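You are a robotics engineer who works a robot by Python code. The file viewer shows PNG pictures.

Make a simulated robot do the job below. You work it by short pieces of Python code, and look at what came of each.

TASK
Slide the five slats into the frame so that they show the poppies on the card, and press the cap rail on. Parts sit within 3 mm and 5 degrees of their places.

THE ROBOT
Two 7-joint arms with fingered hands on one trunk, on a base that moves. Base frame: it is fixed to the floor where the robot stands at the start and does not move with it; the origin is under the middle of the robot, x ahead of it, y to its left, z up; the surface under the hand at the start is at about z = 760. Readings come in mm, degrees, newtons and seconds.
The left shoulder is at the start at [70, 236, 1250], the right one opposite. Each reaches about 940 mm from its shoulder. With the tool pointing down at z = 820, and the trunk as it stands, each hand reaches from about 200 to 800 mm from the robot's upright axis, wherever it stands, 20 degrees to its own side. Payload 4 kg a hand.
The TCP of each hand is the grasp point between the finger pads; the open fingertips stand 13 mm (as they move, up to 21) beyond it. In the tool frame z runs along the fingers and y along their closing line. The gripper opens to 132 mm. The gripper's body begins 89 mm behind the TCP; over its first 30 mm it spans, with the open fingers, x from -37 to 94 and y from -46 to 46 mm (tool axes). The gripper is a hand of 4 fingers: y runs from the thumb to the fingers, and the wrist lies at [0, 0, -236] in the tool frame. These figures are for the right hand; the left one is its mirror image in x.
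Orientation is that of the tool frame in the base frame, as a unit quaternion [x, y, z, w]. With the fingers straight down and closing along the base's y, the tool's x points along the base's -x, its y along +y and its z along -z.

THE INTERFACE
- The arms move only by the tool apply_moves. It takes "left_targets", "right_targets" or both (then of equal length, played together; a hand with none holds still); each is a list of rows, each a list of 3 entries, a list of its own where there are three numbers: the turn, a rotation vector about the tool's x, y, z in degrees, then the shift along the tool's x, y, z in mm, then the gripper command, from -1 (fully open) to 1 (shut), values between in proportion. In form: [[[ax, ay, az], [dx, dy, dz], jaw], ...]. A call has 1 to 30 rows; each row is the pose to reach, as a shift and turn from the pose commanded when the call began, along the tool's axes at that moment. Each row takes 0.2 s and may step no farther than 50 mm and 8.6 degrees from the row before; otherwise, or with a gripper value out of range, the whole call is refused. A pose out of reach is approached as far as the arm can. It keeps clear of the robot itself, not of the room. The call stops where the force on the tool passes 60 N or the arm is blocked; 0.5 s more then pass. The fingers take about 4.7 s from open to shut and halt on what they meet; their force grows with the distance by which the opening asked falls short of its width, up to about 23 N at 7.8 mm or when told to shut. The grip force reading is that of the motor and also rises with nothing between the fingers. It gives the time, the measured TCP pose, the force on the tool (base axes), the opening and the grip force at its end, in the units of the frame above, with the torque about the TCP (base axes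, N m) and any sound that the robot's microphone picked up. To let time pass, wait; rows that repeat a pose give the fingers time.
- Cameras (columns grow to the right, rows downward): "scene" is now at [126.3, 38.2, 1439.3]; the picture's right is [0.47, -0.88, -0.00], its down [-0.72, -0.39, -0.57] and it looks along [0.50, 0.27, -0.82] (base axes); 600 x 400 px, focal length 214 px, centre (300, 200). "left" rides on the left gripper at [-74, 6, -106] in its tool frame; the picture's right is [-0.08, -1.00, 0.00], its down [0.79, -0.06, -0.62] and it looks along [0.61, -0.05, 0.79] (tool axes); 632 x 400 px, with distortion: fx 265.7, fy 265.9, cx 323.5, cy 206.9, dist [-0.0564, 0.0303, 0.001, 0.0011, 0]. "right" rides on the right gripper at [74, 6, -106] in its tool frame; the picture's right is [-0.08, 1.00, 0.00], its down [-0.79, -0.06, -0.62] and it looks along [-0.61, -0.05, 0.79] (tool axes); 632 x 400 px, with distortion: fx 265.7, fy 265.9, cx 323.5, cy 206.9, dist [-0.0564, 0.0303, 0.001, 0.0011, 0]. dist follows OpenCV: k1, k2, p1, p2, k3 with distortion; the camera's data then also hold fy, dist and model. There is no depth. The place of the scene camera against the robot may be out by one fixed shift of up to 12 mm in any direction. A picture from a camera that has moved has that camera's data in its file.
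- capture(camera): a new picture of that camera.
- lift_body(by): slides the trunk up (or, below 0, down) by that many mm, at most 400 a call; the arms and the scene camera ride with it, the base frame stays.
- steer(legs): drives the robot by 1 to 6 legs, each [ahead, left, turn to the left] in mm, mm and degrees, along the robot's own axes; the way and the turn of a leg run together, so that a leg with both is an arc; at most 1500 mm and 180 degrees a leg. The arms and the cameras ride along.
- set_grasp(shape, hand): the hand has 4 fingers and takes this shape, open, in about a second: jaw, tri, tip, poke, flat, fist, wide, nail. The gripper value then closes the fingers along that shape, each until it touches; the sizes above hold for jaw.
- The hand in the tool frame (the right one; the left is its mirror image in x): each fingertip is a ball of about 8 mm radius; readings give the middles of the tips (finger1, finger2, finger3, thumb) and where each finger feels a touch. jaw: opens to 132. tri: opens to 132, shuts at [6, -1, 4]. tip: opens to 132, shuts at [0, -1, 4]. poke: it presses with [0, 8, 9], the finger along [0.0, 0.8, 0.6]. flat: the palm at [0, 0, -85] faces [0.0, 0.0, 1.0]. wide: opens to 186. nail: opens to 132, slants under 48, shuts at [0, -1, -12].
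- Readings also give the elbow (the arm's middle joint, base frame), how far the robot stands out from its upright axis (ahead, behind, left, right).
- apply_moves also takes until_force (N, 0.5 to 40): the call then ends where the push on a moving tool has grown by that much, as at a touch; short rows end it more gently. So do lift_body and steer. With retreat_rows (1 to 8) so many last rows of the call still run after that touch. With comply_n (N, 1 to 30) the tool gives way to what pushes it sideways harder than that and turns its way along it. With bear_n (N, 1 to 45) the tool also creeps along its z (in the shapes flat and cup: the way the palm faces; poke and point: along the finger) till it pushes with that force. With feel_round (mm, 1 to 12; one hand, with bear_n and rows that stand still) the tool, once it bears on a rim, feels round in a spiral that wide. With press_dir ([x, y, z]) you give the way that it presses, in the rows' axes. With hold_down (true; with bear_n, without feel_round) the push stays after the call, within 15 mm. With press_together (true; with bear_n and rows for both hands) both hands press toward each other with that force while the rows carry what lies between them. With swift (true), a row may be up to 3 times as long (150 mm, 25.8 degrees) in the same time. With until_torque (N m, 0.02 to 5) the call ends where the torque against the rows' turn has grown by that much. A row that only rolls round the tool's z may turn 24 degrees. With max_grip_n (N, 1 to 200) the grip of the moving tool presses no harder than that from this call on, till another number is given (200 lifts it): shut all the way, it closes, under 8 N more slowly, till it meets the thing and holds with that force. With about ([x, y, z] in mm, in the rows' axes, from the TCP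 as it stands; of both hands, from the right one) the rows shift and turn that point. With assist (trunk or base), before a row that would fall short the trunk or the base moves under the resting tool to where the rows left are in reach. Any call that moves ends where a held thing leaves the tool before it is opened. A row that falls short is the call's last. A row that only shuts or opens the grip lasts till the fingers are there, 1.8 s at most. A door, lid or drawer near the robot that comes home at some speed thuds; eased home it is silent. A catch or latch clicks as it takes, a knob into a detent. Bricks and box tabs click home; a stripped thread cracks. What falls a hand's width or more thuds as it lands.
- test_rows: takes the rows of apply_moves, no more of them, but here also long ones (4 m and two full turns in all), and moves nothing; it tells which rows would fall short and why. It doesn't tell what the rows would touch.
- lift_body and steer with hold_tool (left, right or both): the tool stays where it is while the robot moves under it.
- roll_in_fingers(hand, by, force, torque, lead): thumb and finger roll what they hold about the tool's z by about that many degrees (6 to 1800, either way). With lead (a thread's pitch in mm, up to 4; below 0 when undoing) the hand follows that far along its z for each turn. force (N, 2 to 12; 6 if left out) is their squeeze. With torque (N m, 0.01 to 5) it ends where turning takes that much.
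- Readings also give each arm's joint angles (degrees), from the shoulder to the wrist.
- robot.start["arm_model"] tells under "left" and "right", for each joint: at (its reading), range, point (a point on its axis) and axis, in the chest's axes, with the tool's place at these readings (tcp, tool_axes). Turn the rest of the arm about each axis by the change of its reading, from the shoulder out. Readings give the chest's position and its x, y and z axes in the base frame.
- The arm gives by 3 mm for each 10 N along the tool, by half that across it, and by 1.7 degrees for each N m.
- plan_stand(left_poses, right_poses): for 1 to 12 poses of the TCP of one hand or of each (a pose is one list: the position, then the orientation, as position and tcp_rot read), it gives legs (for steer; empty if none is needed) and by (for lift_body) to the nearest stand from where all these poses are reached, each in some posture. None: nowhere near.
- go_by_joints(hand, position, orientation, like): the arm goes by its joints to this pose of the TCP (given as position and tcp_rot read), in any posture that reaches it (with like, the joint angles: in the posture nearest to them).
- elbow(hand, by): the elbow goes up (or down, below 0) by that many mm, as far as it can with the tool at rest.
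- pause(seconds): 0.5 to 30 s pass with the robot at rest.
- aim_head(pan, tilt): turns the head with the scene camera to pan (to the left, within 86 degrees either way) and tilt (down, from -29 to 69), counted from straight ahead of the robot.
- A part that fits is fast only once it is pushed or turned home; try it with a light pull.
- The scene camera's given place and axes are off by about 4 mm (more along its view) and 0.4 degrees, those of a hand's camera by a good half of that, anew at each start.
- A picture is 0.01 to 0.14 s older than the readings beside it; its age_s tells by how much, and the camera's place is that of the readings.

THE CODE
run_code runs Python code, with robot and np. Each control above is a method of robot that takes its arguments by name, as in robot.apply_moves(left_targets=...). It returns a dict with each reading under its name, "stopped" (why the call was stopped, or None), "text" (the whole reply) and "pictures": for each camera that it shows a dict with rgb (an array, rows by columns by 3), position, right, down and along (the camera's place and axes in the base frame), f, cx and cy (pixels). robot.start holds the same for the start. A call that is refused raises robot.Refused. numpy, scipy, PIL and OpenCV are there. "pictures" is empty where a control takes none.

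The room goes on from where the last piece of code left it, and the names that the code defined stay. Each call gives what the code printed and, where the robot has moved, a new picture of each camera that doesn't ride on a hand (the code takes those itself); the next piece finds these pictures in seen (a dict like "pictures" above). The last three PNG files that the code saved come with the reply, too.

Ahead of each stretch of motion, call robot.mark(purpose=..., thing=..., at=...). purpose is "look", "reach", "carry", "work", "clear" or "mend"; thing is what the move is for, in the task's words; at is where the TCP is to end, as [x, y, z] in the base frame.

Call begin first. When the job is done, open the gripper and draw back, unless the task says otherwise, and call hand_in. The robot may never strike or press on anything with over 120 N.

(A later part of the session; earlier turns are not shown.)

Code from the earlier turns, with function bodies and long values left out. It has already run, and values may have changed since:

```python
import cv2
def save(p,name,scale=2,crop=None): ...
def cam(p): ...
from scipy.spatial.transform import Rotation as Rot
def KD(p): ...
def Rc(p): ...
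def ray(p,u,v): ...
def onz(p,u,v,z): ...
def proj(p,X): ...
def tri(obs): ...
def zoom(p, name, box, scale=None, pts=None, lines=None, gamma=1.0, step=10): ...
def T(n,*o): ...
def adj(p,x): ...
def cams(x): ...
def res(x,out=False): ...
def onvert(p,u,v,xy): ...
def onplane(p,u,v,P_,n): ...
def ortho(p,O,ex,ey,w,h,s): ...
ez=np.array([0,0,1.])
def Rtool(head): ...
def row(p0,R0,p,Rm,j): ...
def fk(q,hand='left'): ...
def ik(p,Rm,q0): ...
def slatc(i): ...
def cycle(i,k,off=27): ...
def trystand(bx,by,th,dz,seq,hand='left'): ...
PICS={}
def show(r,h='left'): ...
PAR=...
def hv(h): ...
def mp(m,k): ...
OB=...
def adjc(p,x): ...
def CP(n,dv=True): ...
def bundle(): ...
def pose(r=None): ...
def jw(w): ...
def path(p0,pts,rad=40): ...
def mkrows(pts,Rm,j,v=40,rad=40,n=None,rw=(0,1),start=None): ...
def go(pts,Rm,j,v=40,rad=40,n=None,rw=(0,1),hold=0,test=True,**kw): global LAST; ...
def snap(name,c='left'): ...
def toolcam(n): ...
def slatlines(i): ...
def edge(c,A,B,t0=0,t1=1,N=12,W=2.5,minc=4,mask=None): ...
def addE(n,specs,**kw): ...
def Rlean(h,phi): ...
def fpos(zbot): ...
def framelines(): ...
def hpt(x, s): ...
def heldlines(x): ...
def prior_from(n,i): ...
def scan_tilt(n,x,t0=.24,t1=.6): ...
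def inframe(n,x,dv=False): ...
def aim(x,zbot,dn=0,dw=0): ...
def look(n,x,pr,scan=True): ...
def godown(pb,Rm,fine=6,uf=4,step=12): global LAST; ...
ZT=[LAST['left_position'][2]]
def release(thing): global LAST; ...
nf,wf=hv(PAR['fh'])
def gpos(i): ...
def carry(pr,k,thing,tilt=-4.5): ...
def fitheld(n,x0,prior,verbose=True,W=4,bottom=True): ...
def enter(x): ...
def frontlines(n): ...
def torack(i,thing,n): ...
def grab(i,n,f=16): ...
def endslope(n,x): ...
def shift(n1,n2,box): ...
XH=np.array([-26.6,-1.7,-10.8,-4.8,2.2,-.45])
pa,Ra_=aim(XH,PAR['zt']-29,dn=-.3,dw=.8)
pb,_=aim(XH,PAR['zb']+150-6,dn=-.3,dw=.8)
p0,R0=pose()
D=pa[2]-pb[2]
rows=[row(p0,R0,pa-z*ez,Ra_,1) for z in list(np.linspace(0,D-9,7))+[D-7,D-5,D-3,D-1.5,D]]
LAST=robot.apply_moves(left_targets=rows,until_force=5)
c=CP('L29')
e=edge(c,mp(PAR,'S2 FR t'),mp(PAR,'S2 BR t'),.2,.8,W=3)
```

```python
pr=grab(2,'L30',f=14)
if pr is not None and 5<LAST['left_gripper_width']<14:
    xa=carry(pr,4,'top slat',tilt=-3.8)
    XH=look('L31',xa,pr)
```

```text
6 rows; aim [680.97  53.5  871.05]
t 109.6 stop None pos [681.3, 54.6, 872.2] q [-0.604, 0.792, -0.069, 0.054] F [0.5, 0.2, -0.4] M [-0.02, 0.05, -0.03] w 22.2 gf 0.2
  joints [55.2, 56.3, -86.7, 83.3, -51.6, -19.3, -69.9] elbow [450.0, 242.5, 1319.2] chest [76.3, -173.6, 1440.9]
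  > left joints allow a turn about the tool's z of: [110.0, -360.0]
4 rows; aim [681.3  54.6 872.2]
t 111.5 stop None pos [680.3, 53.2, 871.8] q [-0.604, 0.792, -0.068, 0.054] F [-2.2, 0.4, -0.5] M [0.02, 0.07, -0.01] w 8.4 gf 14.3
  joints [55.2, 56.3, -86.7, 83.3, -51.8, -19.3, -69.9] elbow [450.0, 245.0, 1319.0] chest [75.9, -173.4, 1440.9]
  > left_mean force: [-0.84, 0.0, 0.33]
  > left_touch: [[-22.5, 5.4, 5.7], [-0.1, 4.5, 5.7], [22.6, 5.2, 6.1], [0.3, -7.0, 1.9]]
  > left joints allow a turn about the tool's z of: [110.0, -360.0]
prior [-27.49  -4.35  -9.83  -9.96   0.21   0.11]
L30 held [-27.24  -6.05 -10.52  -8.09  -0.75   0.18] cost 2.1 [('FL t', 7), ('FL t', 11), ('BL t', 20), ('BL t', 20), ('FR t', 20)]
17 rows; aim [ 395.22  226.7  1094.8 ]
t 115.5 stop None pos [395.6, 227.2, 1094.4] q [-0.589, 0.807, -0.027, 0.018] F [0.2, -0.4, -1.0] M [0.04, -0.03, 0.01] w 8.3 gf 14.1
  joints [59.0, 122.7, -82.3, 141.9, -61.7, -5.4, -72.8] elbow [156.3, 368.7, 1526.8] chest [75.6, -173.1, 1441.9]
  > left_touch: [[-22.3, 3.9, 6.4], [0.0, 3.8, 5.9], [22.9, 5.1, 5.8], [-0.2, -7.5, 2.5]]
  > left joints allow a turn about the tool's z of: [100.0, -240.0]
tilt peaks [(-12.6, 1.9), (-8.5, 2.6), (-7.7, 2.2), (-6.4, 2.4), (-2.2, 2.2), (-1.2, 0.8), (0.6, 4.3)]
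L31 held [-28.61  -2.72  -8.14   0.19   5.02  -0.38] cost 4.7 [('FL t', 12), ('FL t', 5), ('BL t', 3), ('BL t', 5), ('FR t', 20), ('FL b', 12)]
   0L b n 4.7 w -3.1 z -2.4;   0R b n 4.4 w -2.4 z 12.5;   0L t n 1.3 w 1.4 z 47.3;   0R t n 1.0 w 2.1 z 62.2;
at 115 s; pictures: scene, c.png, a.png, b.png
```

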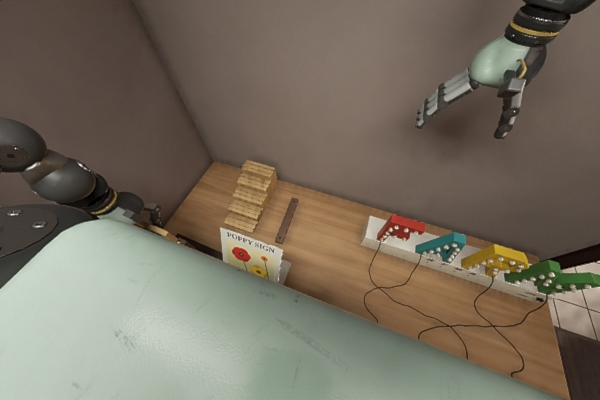

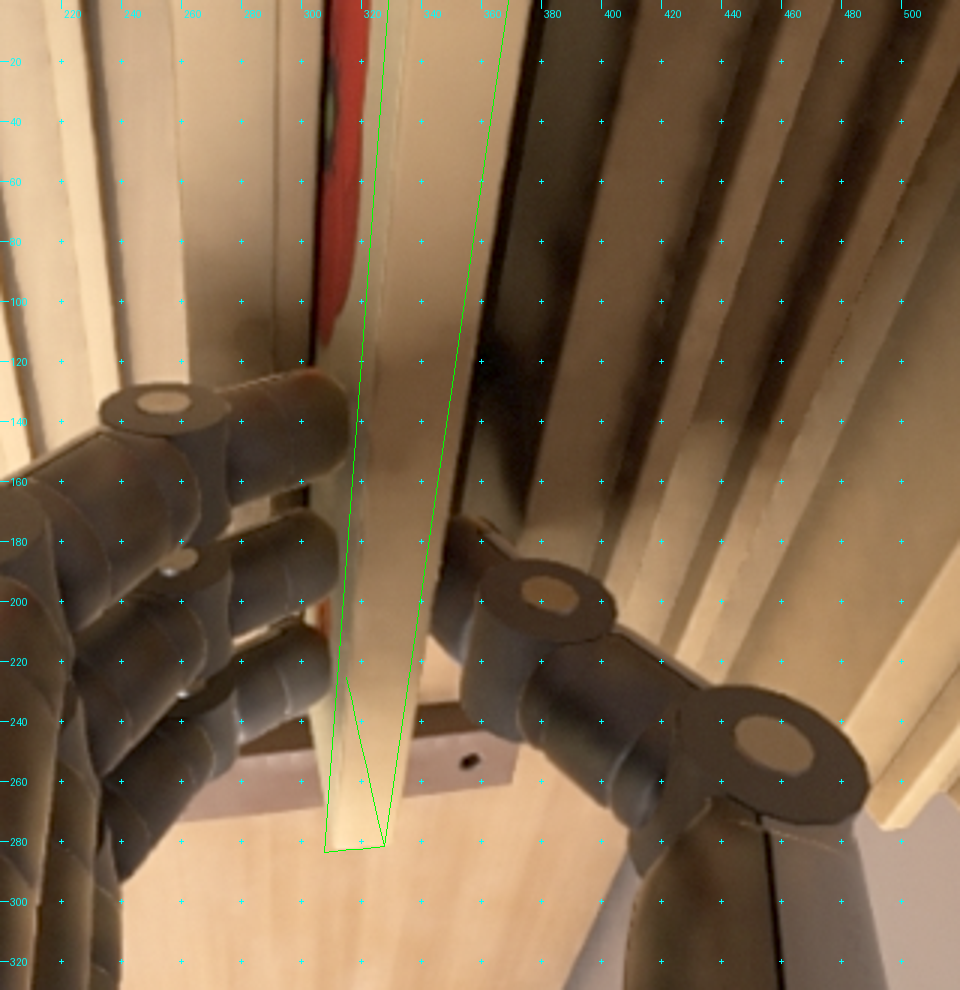

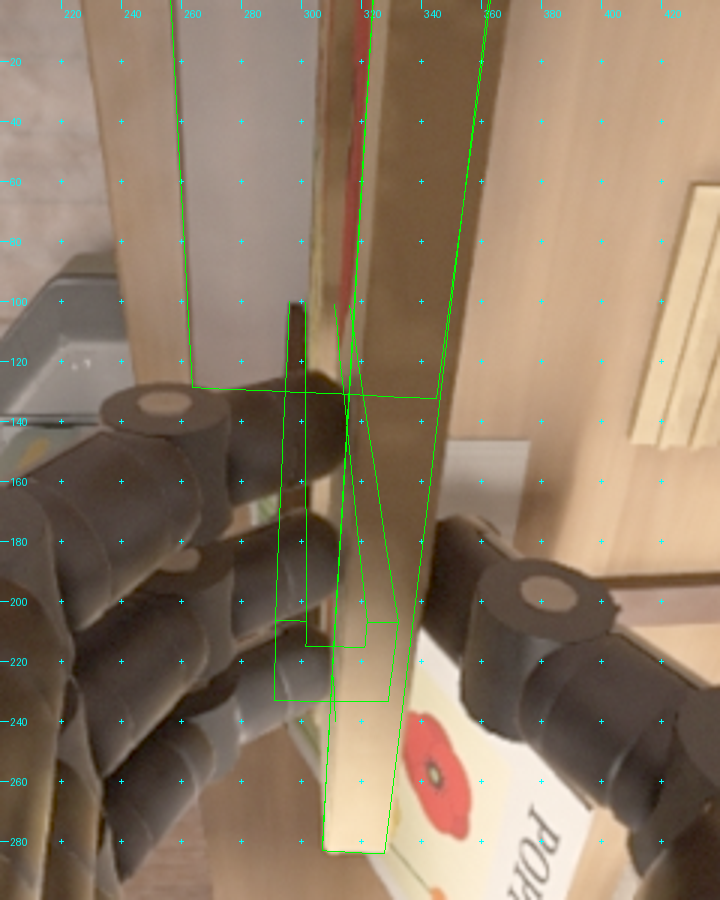

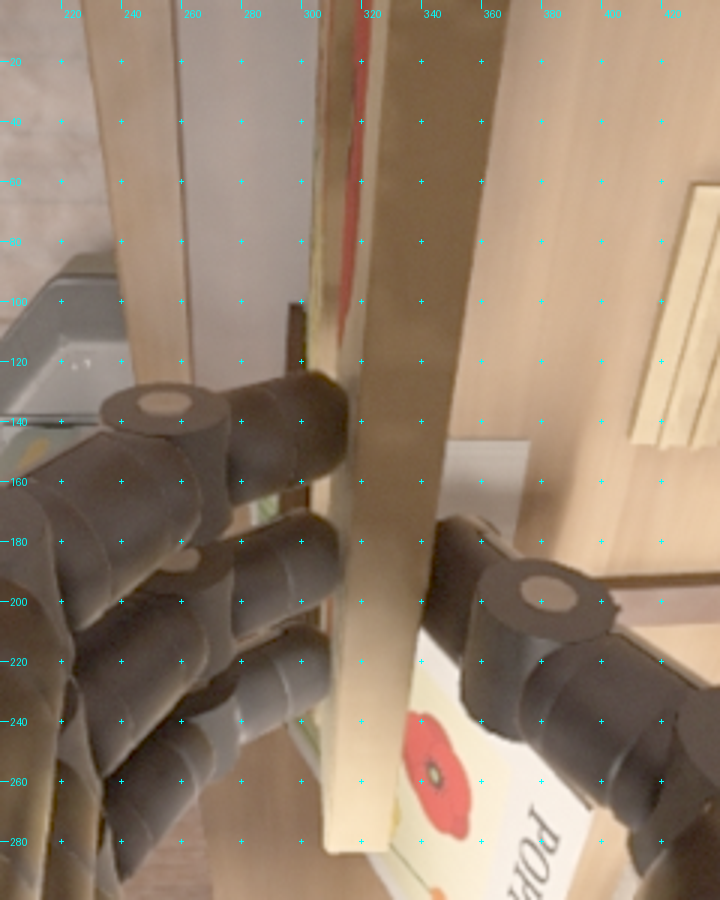

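```python
PICS['L31']['rgb']=np.mean([robot.capture(camera='left')['pictures']['left']['rgb'].astype(float) for k in range(4)],0).round().astype(np.uint8)
x=fitheld('L31',np.array([-27.7,-3.9,-9.8,-4.3,1.0,.1]),pr,W=2.2);inframe('L31',x)
zoom(toolcam('L31'),'a.png',(280,0,390,295),scale=4,gamma=.6,lines=heldlines(x));zoom(toolcam('L31'),'b.png',(290,0,375,135),scale=8,gamma=.6)
c=CP('L30');e=edge(c,mp(PAR,'S2 FR t'),mp(PAR,'S2 BR t'),.3,.9,W=3);print('far end in rack',e[:,:3].mean(0));print(proj(toolcam('L31'),hpt(x,'0R t')))
```

```text
L31 held [-28.17  -4.14  -9.78  -4.47   3.47   0.34] cost 5.1 [('FL t', 13), ('FL t', 9), ('BL t', 19), ('BL t', 14), ('FR t', 20), ('FL b', 10)]
   0L b n 2.6 w -2.0 z 1.4;   0R b n 1.0 w -1.7 z 11.8;   0L t n 3.3 w 1.2 z 51.3;   0R t n 1.7 w 1.5 z 61.7;
far end in rack [319.69 282.13  -0.33]
[[318.37 283.48]]
at 115 s; pictures: a.png, b.png
```

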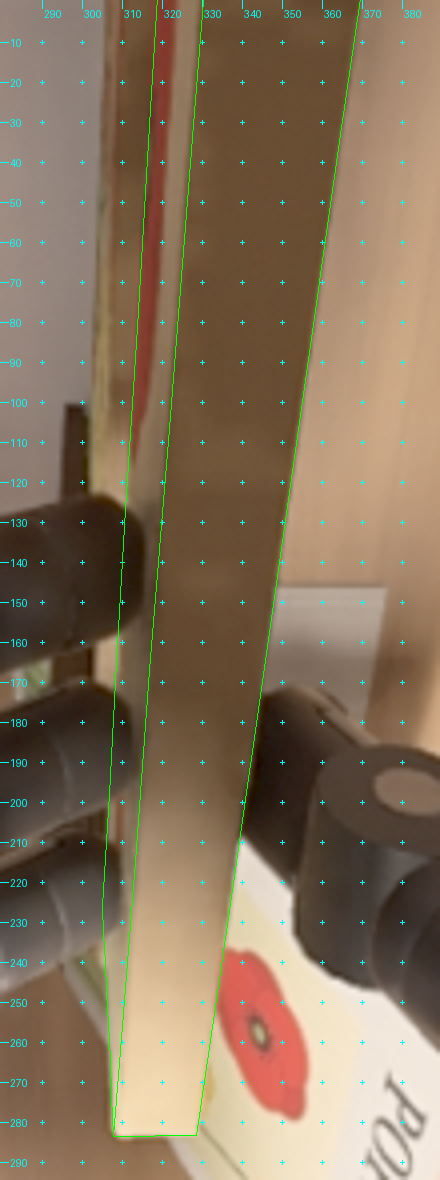

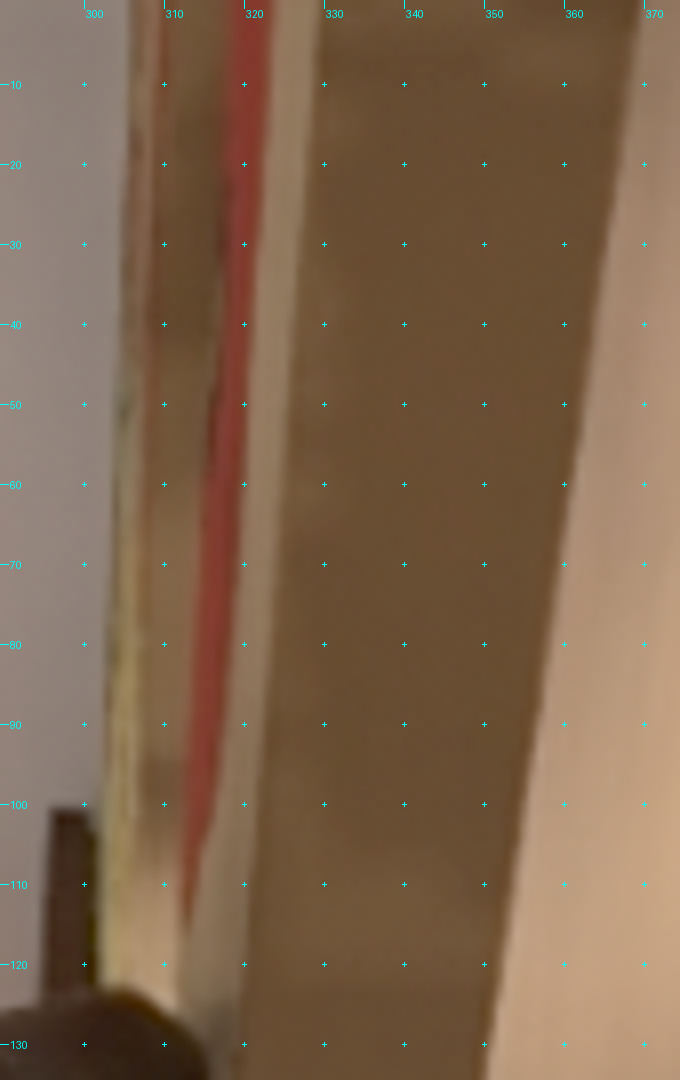

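```python
XH=np.array([-27.8,-3.95,-9.9,-4.4,1.6,.05])
tc=toolcam('L31');print([proj(tc,[hpt(XH,a)*(1-s)+hpt(XH,b)*s for s in(.23,.45,1)]).ravel() for a,b in[('FL t','FR t'),('BL t','BR t'),('FL b','FR b')]])
inframe('L31',XH)
pa,Ra_=aim(XH,PAR['zt']+4,dn=0,dw=.5)
p0,R0=pose()
rows=[row(p0,R0,pa-z*ez,Ra_,1) for z in [0,2,4,6,8,11,14,18]]
LAST=robot.apply_moves(left_targets=rows,until_force=4);show(LAST)
snap('L32');zoom(CP('L32'),'a.png',(200,0,440,300),scale=3,lines=frontlines('L32'),gamma=.5,step=20);inframe('L32',XH)
```

```text
[array([330.02,  -9.28, 320.3 , 118.08, 308.35, 280.32]), array([369.75,  -4.89, 351.82, 119.79, 328.69, 280.  ]), array([318.21,  -1.55, 313.15,  86.22, 305.63, 222.55])]
   0L b n 2.0 w -0.6 z 4.1;   0R b n 1.3 w -0.5 z 9.2;   0L t n 2.6 w 0.9 z 54.1;   0R t n 1.9 w 1.0 z 59.1;
t 117.4 stop None pos [394.6, 227.3, 1072.7] q [-0.591, 0.806, -0.021, 0.036] F [-1.1, 1.1, -0.8] M [0.01, 0.05, -0.04] w 8.7 gf 13.5
  joints [57.9, 120.9, -86.9, 141.8, -57.9, -12.1, -73.1] elbow [164.7, 369.0, 1523.6] chest [75.2, -172.9, 1441.9]
  > left_touch: [[-23.2, 4.5, 5.7], [-0.5, 4.0, 6.5], [23.5, 5.0, 4.8], [0.0, -8.6, 3.3]]
  > left joints allow a turn about the tool's z of: [100.0, -240.0]
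   0L b n 0.9 w 0.7 z -13.6;   0R b n 1.1 w 0.7 z -14.5;   0L t n 0.9 w 0.4 z 36.4;   0R t n 1.1 w 0.4 z 35.5;
at 117 s; pictures: scene, a.png
```

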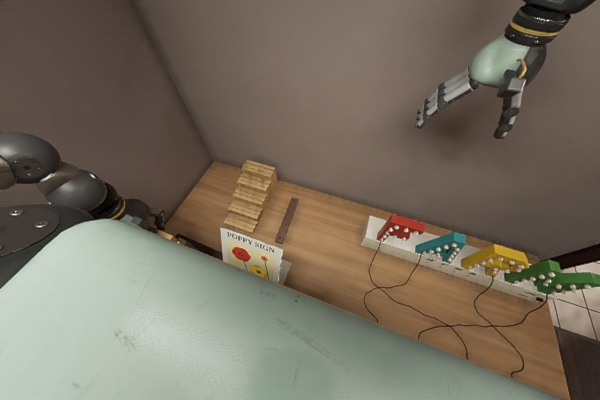

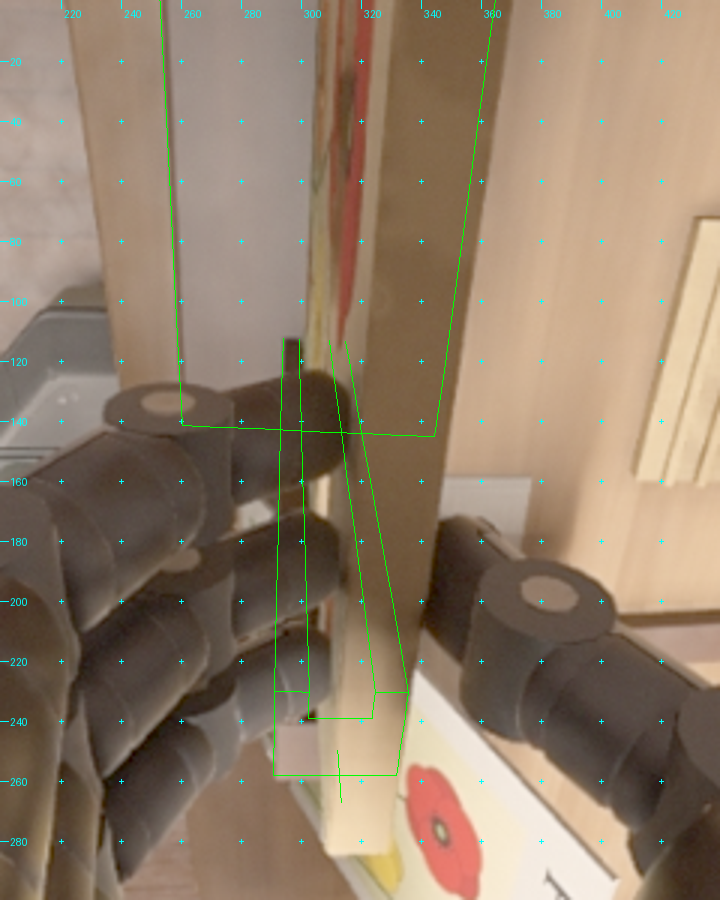

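```python
pa,Ra_=aim(XH,PAR['zt']-20,dn=-.1,dw=.7)
p0,R0=pose()
rows=[row(p0,R0,pa-z*ez,Ra_,1) for z in [0,10,20,26,29,31,33,35,36.5]]
LAST=robot.apply_moves(left_targets=rows,until_force=5);show(LAST)
snap('L33');zoom(CP('L33'),'a.png',(200,0,440,360),scale=3,lines=frontlines('L33'),gamma=.6,step=20);inframe('L33',XH)
zoom(CP('L33'),'b.png',(270,250,370,350),scale=9,gamma=.7)
```

```text
t 120.3 stop stopped in row 9 (left hand): the force on the tool changed by as much as was asked; the commanded pose now lies on the row's line, as far along as the tool got pos [393.8, 229.4, 1034.1] q [-0.591, 0.806, -0.021, 0.036] F [-0.6, -0.4, 0.8] M [0.0, -0.01, -0.03] w 9.2 gf 14.0
  joints [57.4, 117.0, -94.9, 138.2, -51.4, -17.4, -76.6] elbow [183.0, 373.1, 1508.5] chest [74.1, -173.2, 1439.8]
  > left_touch: [[-23.5, 4.4, 5.5], [-0.2, 3.9, 5.1], [22.8, 4.0, 5.5], [-0.2, -8.2, 2.7]]
  > left joints allow a turn about the tool's z of: [90.0, -250.0]
  > stopped in row 9 (left hand): the force on the tool changed by as much as was asked; the commanded pose now lies on the row's line, as far along as the tool got
   0L b n -0.5 w 2.4 z -52.2;   0R b n -0.3 w 2.4 z -53.1;   0L t n -0.5 w 2.1 z -2.2;   0R t n -0.3 w 2.1 z -3.1;
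at 120 s; pictures: scene, a.png, b.png
```

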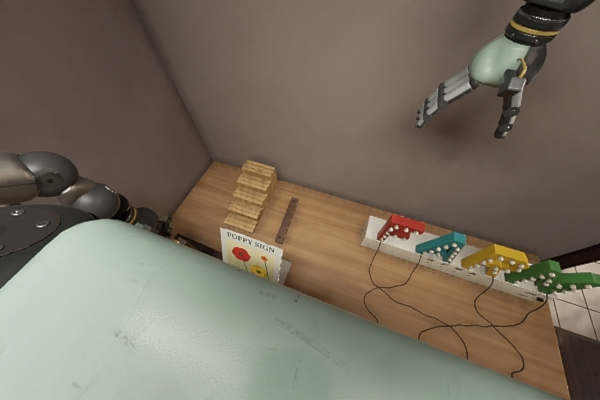

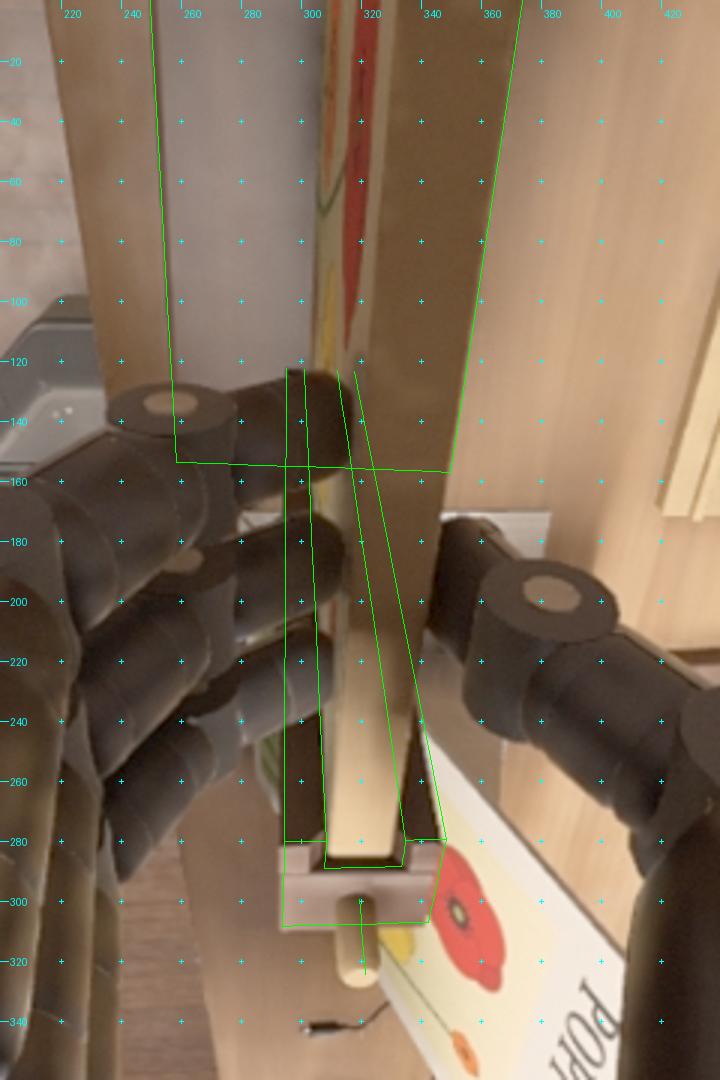

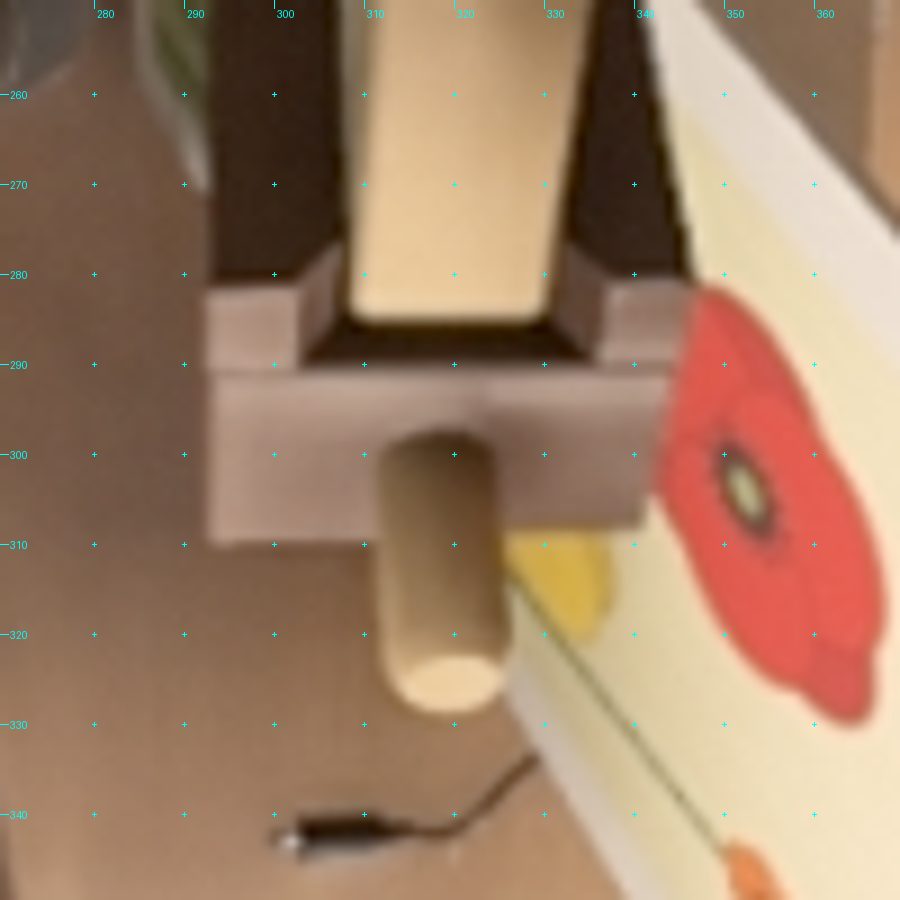

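```python
ZT.append(LAST['left_position'][2]);print(ZT)
nc,wc=hv(PAR['ch']);Rcap=Rtool(90+PAR['ch']);print(Rcap[:,0])
gc=np.array([PAR['cx'],PAR['cy'],PAR['z0']+15])+28*nc+1.0*wc
p0,R0=pose();Fo=np.array([PAR['fx'],PAR['fy'],PAR['zt']]);Rv=Rtool(180+PAR['fh'])
print(robot.test_rows(left_targets=[row(p0,R0,p0+50*ez,R0,0),row(p0,R0,p0+50*ez+130*nf,R0,0),row(p0,R0,gc+150*ez,Rcap,0),row(p0,R0,gc,Rcap,0),row(p0,R0,gc+300*ez,Rcap,0),row(p0,R0,Fo+28*wf+50*ez,Rv,0),row(p0,R0,Fo+28*wf+14*ez,Rv,0)])['text'])
release('top slat')
snap('L34');zoom(CP('L34'),'b.png',(270,250,370,350),scale=6,gamma=.7)
p,Rm=pose()
robot.mark(purpose='reach',thing='cap rail',at=gc.tolist())
go([p+55*ez,p+55*ez+135*nf,gc+170*ez,gc+45*ez],Rcap,lambda a:jw(22) if a<.06 else jw(46),v=36,rad=[25,60,70],rw=(.25,.85))
def caplines():
    k=lambda s,z='cz':mp(PAR,'C %s cl %s'%(s,z));r_=['BL','BR','FR','FL']
    return [(k(r_[i]),k(r_[(i+1)%4])) for i in range(4)]
snap('L35');zoom(CP('L35'),'a.png',(90,0,600,400),scale=2,lines=caplines(),pts=[mp(PAR,'C B0 ce cz'),mp(PAR,'C F0 ce cz')],gamma=.7,step=20)
```

```text
[835.3, 882.5, 934.7, 984.1, 1034.1]
[-0.98  0.22  0.  ]
every row is in reach
left fingertips at the last pose, as now bent (base frame): [[411.0, 303.0, 1057.0], [403.0, 281.0, 1057.0], [396.0, 259.0, 1057.0], [427.0, 273.0, 1059.0]]
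t 121.6 stop None pos [392.8, 228.6, 1034.7] q [-0.591, 0.806, -0.021, 0.036] F [0.6, 0.3, -0.3] M [0.0, -0.03, 0.01] w 22.9 gf 0.1
  joints [57.4, 117.1, -95.0, 138.4, -51.3, -17.4, -76.6] elbow [184.2, 376.3, 1507.9] chest [74.0, -173.3, 1439.9]
  > left_mean force: [-0.13, -0.15, 0.08]
  > left joints allow a turn about the tool's z of: [90.0, -250.0]
20 rows; aim [643.63 -98.74 821.02]
t 126.1 stop None pos [643.7, -100.7, 823.9] q [0.11, 0.994, -0.003, 0.0] F [-0.2, 0.3, -0.7] M [0.03, -0.02, -0.02] w 45.5 gf 0.1
  joints [62.8, 30.5, -101.5, 68.5, -57.3, -12.6, -140.0] elbow [509.2, 102.8, 1289.7] chest [76.4, -175.2, 1439.8]
  > left joints allow a turn about the tool's z of: [60.0, -360.0]
at 126 s; pictures: scene, b.png, a.png
```

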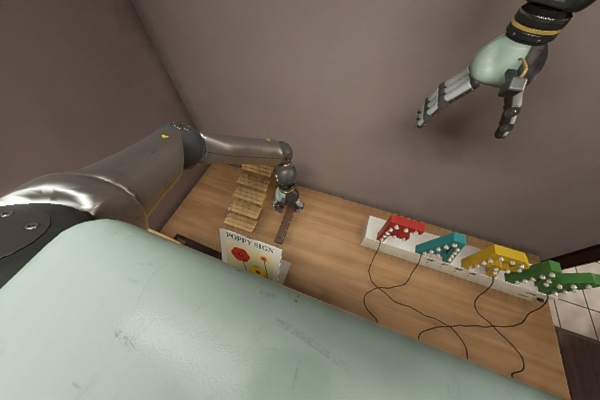

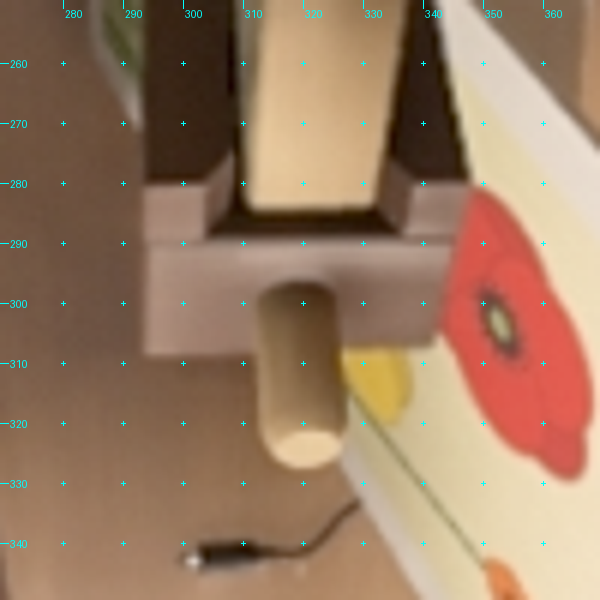

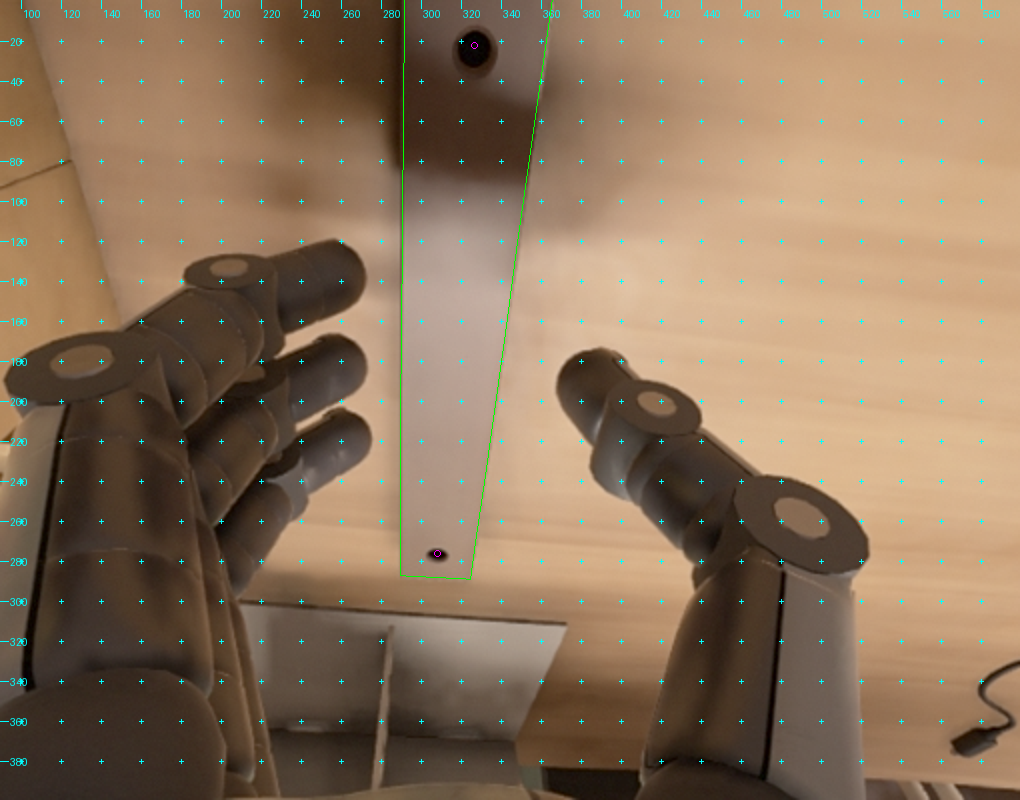

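```python
PICS['L35']['rgb']=np.mean([robot.capture(camera='left')['pictures']['left']['rgb'].astype(float) for k in range(4)],0).round().astype(np.uint8)
zoom(CP('L35'),'a.png',(280,0,380,60),scale=10,gamma=.5);zoom(CP('L35'),'b.png',(280,255,340,300),scale=14,gamma=.8)
zoom(CP('L12'),'c.png',(260,265,420,335),scale=7,gamma=.8,lines=caplines(),pts=[mp(PAR,'C F0 ce cz'),mp(PAR,'C FL cl z0')])
```

```text
at 126 s; pictures: a.png, b.png, c.png
```

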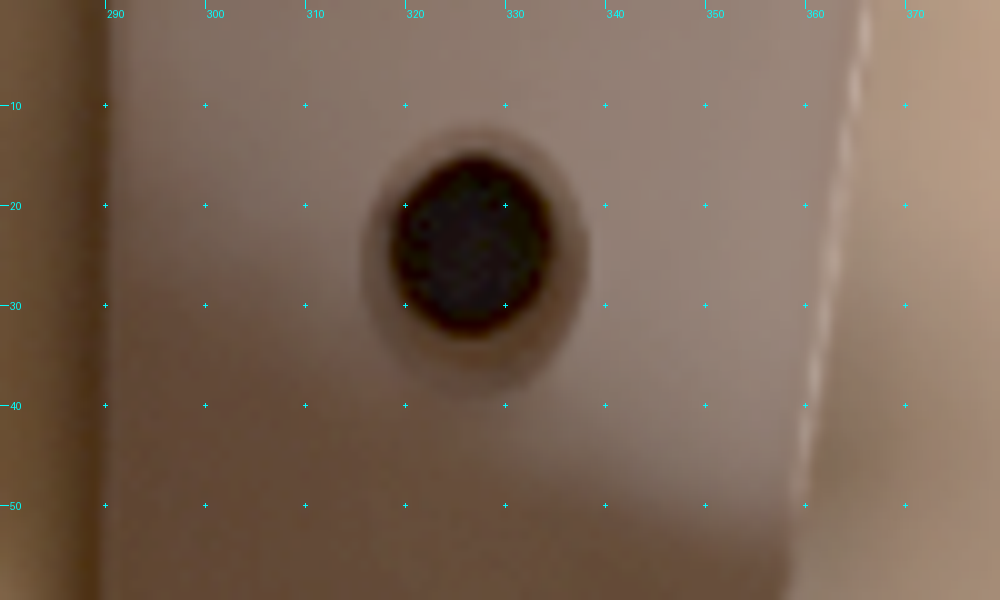

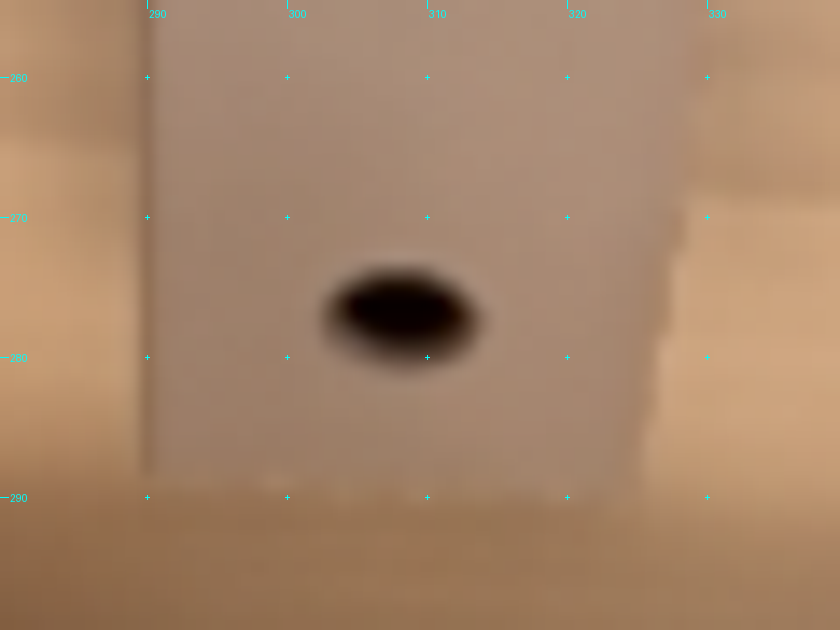

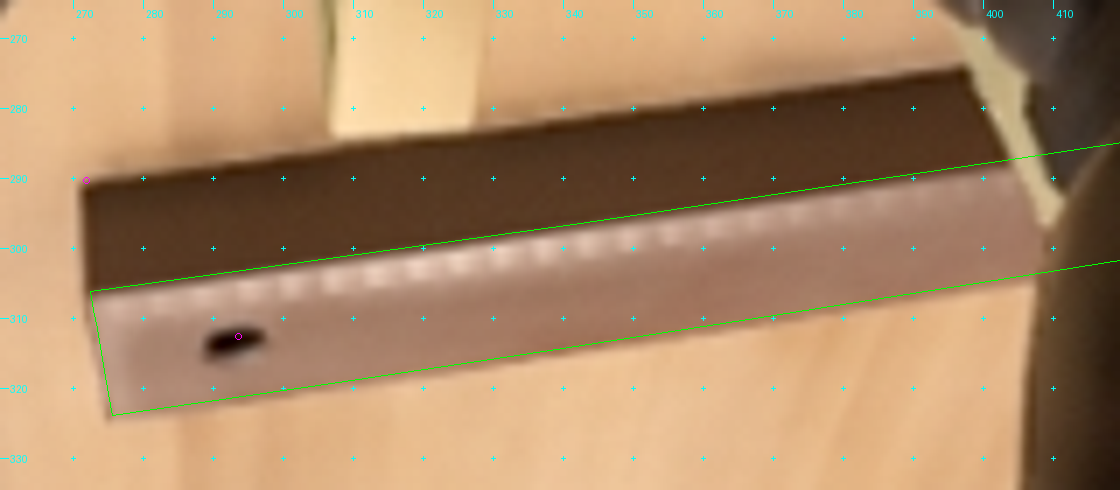

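```python
OB['L35']={'C B0 ce cz':(327,25.7),'C F0 ce cz':(308.3,277.5),'C FL cl cz':(290,288.7),'C FR cl cz':(325,290.5)}
addE('L35',[('C BL cl cz','C FL cl cz',.07,.97),('C BR cl cz','C FR cl cz',.07,.97)])
OB['L33']={'F FR c a zt':(292.4,281.4),'F BR c a zt':(346.6,280.5),'F FR c b zt':(292.6,310.1),'F BR c b zt':(341,307.9),'F 0R c e zp':(319.6,325.5)}
OB['L34']={'F FR c a zt':(293.3,280.2),'F BR c a zt':(347.5,279.5),'F FR c b zt':(293.5,308.7),'F BR c b zt':(342,306.8),'F 0R c e zp':(320.4,324.3)}
OB['L12']={'C FL cl z0':(271,290.8),'C FL cl cz':(271.8,306.6),'C FR cl cz':(274.7,324.6),'C F0 ce cz':(293.3,313.6)}
bundle()
nf,wf=hv(PAR['fh']);nc,wc=hv(PAR['ch']);Rcap=Rtool(90+PAR['ch'])
gc=np.array([PAR['cx'],PAR['cy'],PAR['z0']+15])+27*nc+1.0*wc
go([gc+20*ez,gc],Rcap,jw(46),v=7,rad=10,until_force=3)
print(LAST['left_fingertips'])
snap('L36');zoom(CP('L36'),'a.png',(90,0,600,400),scale=2,lines=caplines(),pts=[mp(PAR,'C B0 ce cz'),mp(PAR,'C F0 ce cz')],gamma=.7,step=20)
```

```text
C BL cl cz | C FL cl cz 7 [-0.7 -1. ]
C BR cl cz | C FR cl cz 10 [-1.3 -0.5]
L0 rms 0.44 dv [ 0.4   0.03  0.41 -0.04  0.01 -0.09] [('F FL bd bl zb', array([-0.4,  1.6]))]
L1 rms 0.35 dv [-0.15  0.81 -0.76 -0.    0.08 -0.07] []
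L12 rms 0.19 dv [ 0.09 -0.07  0.09  0.01  0.01 -0.01] []
L2 rms 0.31 dv [ 0.07  0.27  0.02  0.01  0.01 -0.03] [('F BR bd bl z0', array([ 0. , -1.3]))]
L3 rms 0.21 dv [-0.15  0.22 -0.14 -0.04  0.    0.1 ] []
L3 edges [ 0.04  0.09  0.19 -0.12  0.04 -0.02 -0.3  -0.    0.18 -0.06] dv [-0.15  0.22 -0.14 -0.04  0.    0.1 ]
L33 rms 0.27 dv [ 0.59 -0.02 -0.02  0.    0.03  0.01] []
L34 rms 0.27 dv [-0.12 -0.71  0.3   0.05 -0.02  0.02] []
L35 rms 0.34 dv [-0.19 -0.47 -0.13  0.03 -0.03  0.  ] []
L35 edges [-0.22 -0.19] dv [-0.19 -0.47 -0.13  0.03 -0.03  0.  ]
L4 edges [-0.45  0.33  0.47 -0.27 -0.07 -0.02] dv [-0.31  0.05  0.08 -0.01 -0.08 -0.07]
L6 rms 0.3 dv [-0.03 -0.04  0.14 -0.02 -0.01  0.16] []
L6 edges [-0.08 -0.04 -0.31  0.12  0.27  0.33 -0.06 -0.2  -0.12] dv [-0.03 -0.04  0.14 -0.02 -0.01  0.16]
R0 rms 0.29 dv [ 0.11  0.05 -0.02 -0.02  0.02  0.01] []
Ls 164.62(0.2), Ts 11.46(0.1), Hs 48.61(0.4), sz 822.20(1.4), sdz 30.10(0.1), sh -15.43(0.2), fx 404.37(0.5), fy 252.46(0.5), fh -17.58(0.1), zb 797.63(1.5), zt 1048.45(1.4), a 75.77(0.2), b 102.29(0.3), c 14.77(0.1), g 7.24(0.2), d 83.67(0.3), bl 121.92(0.3), bd 64.04(0.3), e 93.76(0.2), ph 15.50(0.2), z0 761.36(1.5), cx 615.53(0.4), cy -93.70(0.4), ch -12.46(0.1), cz 778.19(1.4), cl 112.28(0.2), cw 16.42(0.1), ce 93.71(0.2), sx0 583.88(0.4), sy0 108.21(0.4), sh0 -0.03(0.2), sx1 636.62(0.4), sy1 93.62(0.4), sh1 0.09(0.2), sx2 689.68(0.4), sy2 78.96(0.5), sh2 -0.03(0.2), sx3 742.62(0.4), sy3 64.51(0.4), sh3 -0.03(0.2), sx4 795.51(0.5), sy4 49.88(0.5), sh4 0.00(0.2)
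{'L': array([ 1.04,  0.54,  2.02, -0.14,  0.24, -0.1 ]), 'R': array([ 1.08,  0.42, -0.29, -0.22,  0.2 ,  0.15])} [0.44 0.93 1.04 0.07 0.07 0.08]
10 rows; aim [642.11 -98.55 776.36]
t 128.8 stop None pos [642.3, -98.7, 775.9] q [0.109, 0.994, 0.002, 0.001] F [0.8, -0.7, -0.4] M [0.02, 0.02, 0.03] w 45.5 gf 0.0
  joints [58.8, 25.7, -103.5, 58.3, -52.3, -10.5, -144.0] elbow [502.6, 76.8, 1263.9] chest [76.3, -175.1, 1439.8]
  > left joints allow a turn about the tool's z of: [50.0, -360.0]
[[-23.6, 31.6, 5.9], [-0.2, 30.6, 4.8], [22.9, 31.0, 4.2], [0.1, -31.6, 4.0]]
at 129 s; pictures: scene, a.png
```

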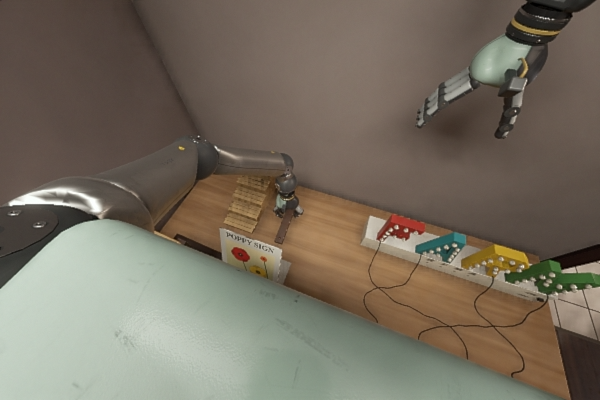

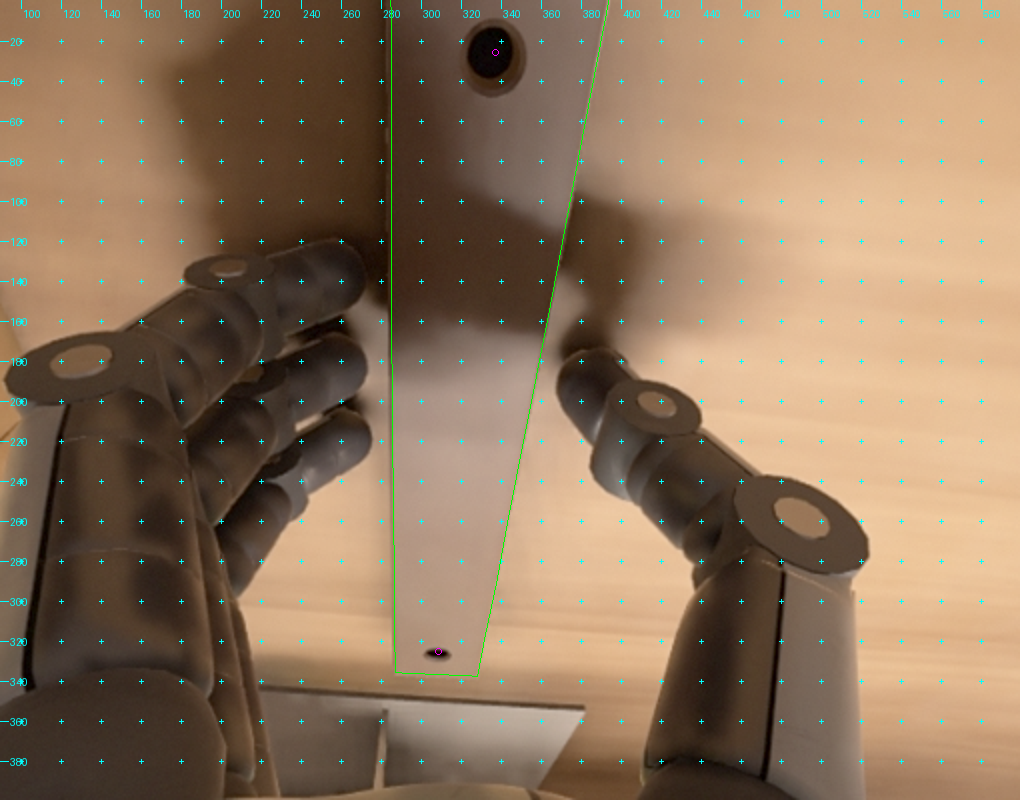

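```python
LAST=robot.apply_moves(left_targets=[[[0,0,0],[0,0,0],1]]*4,max_grip_n=23);show(LAST)
snap('L37');zoom(CP('L37'),'c.png',(200,0,440,360),scale=3,lines=caplines(),pts=[mp(PAR,'C B0 ce cz'),mp(PAR,'C F0 ce cz')],gamma=.7,step=20)
p,Rm=pose();XC0=np.r_[Rm.T@(mp(PAR,'C 00 ce cz')-p),np.degrees(Rot.from_matrix(Rm.T@Rcap).as_rotvec())];print(XC0)
TH=PAR['cz']-PAR['z0']
def cpt(x,a,b=0,d=0): return x[:3]+cv2.Rodrigues(np.radians(x[3:6]))[0]@np.array([a,b,d],float)
def aimc(x,zbot,dn=0,dw=0):
    Rm=Rtool(180+PAR['fh'])@cv2.Rodrigues(np.radians(x[3:6]))[0].T
    return np.array([PAR['fx'],PAR['fy'],zbot])+dn*nf+dw*wf-Rm@cpt(x,0,0,TH),Rm
if 26<LAST['left_gripper_width']<36:
    h,Rh=aimc(XC0,PAR['zt']+PAR['ph']+10)
    robot.mark(purpose='carry',thing='cap rail',at=aimc(XC0,PAR['zt'])[0].tolist())
    go([np.r_[p[:2],h[2]+5],h+120*nf+22*ez,h+20*ez,h],Rh,1,v=36,rad=[130,70,25],rw=(.25,.85))
    snap('L38');zoom(CP('L38'),'a.png',(200,0,440,360),scale=3,lines=framelines(),gamma=.6,step=20);save(PICS['L38'],'b.png')
```

```text
t 130.8 stop None pos [642.3, -99.1, 775.6] q [0.109, 0.994, 0.002, 0.001] F [0.9, 0.2, 0.5] M [0.02, 0.0, 0.0] w 30.0 gf 22.9
  joints [58.8, 25.6, -103.5, 58.3, -52.3, -10.6, -144.0] elbow [502.6, 76.8, 1263.9] chest [76.5, -175.2, 1439.8]
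  > left_mean force: [0.03, -0.05, -0.05]
  > left_touch: [[-23.1, 16.0, 4.8], [-0.4, 16.1, 4.2], [23.8, 17.3, 5.1], [0.0, -18.1, 3.1]]
  > left joints allow a turn about the tool's z of: [50.0, -360.0]
[27.3  -0.52 -2.63  0.24  0.09 -0.06]
NOT RUN left hand would fall short: row 18, 19, 20, 21, 22, 23, 24 (row 18: joint 3, 5 at its end (1 is at the shoulder); short by 33.0 mm and 6.0 degrees; another posture of the arm reaches the last pose; with assist the robot looks for a place from which the rows are in reach)
left fingertips at the last pose, as now bent (base frame): [[398.0, 308.0, 1082.0], [390.0, 286.0, 1082.0], [383.0, 264.0, 1082.0], [434.0, 272.0, 1084.0]]
at 131 s; pictures: scene, c.png, a.png, b.png
```

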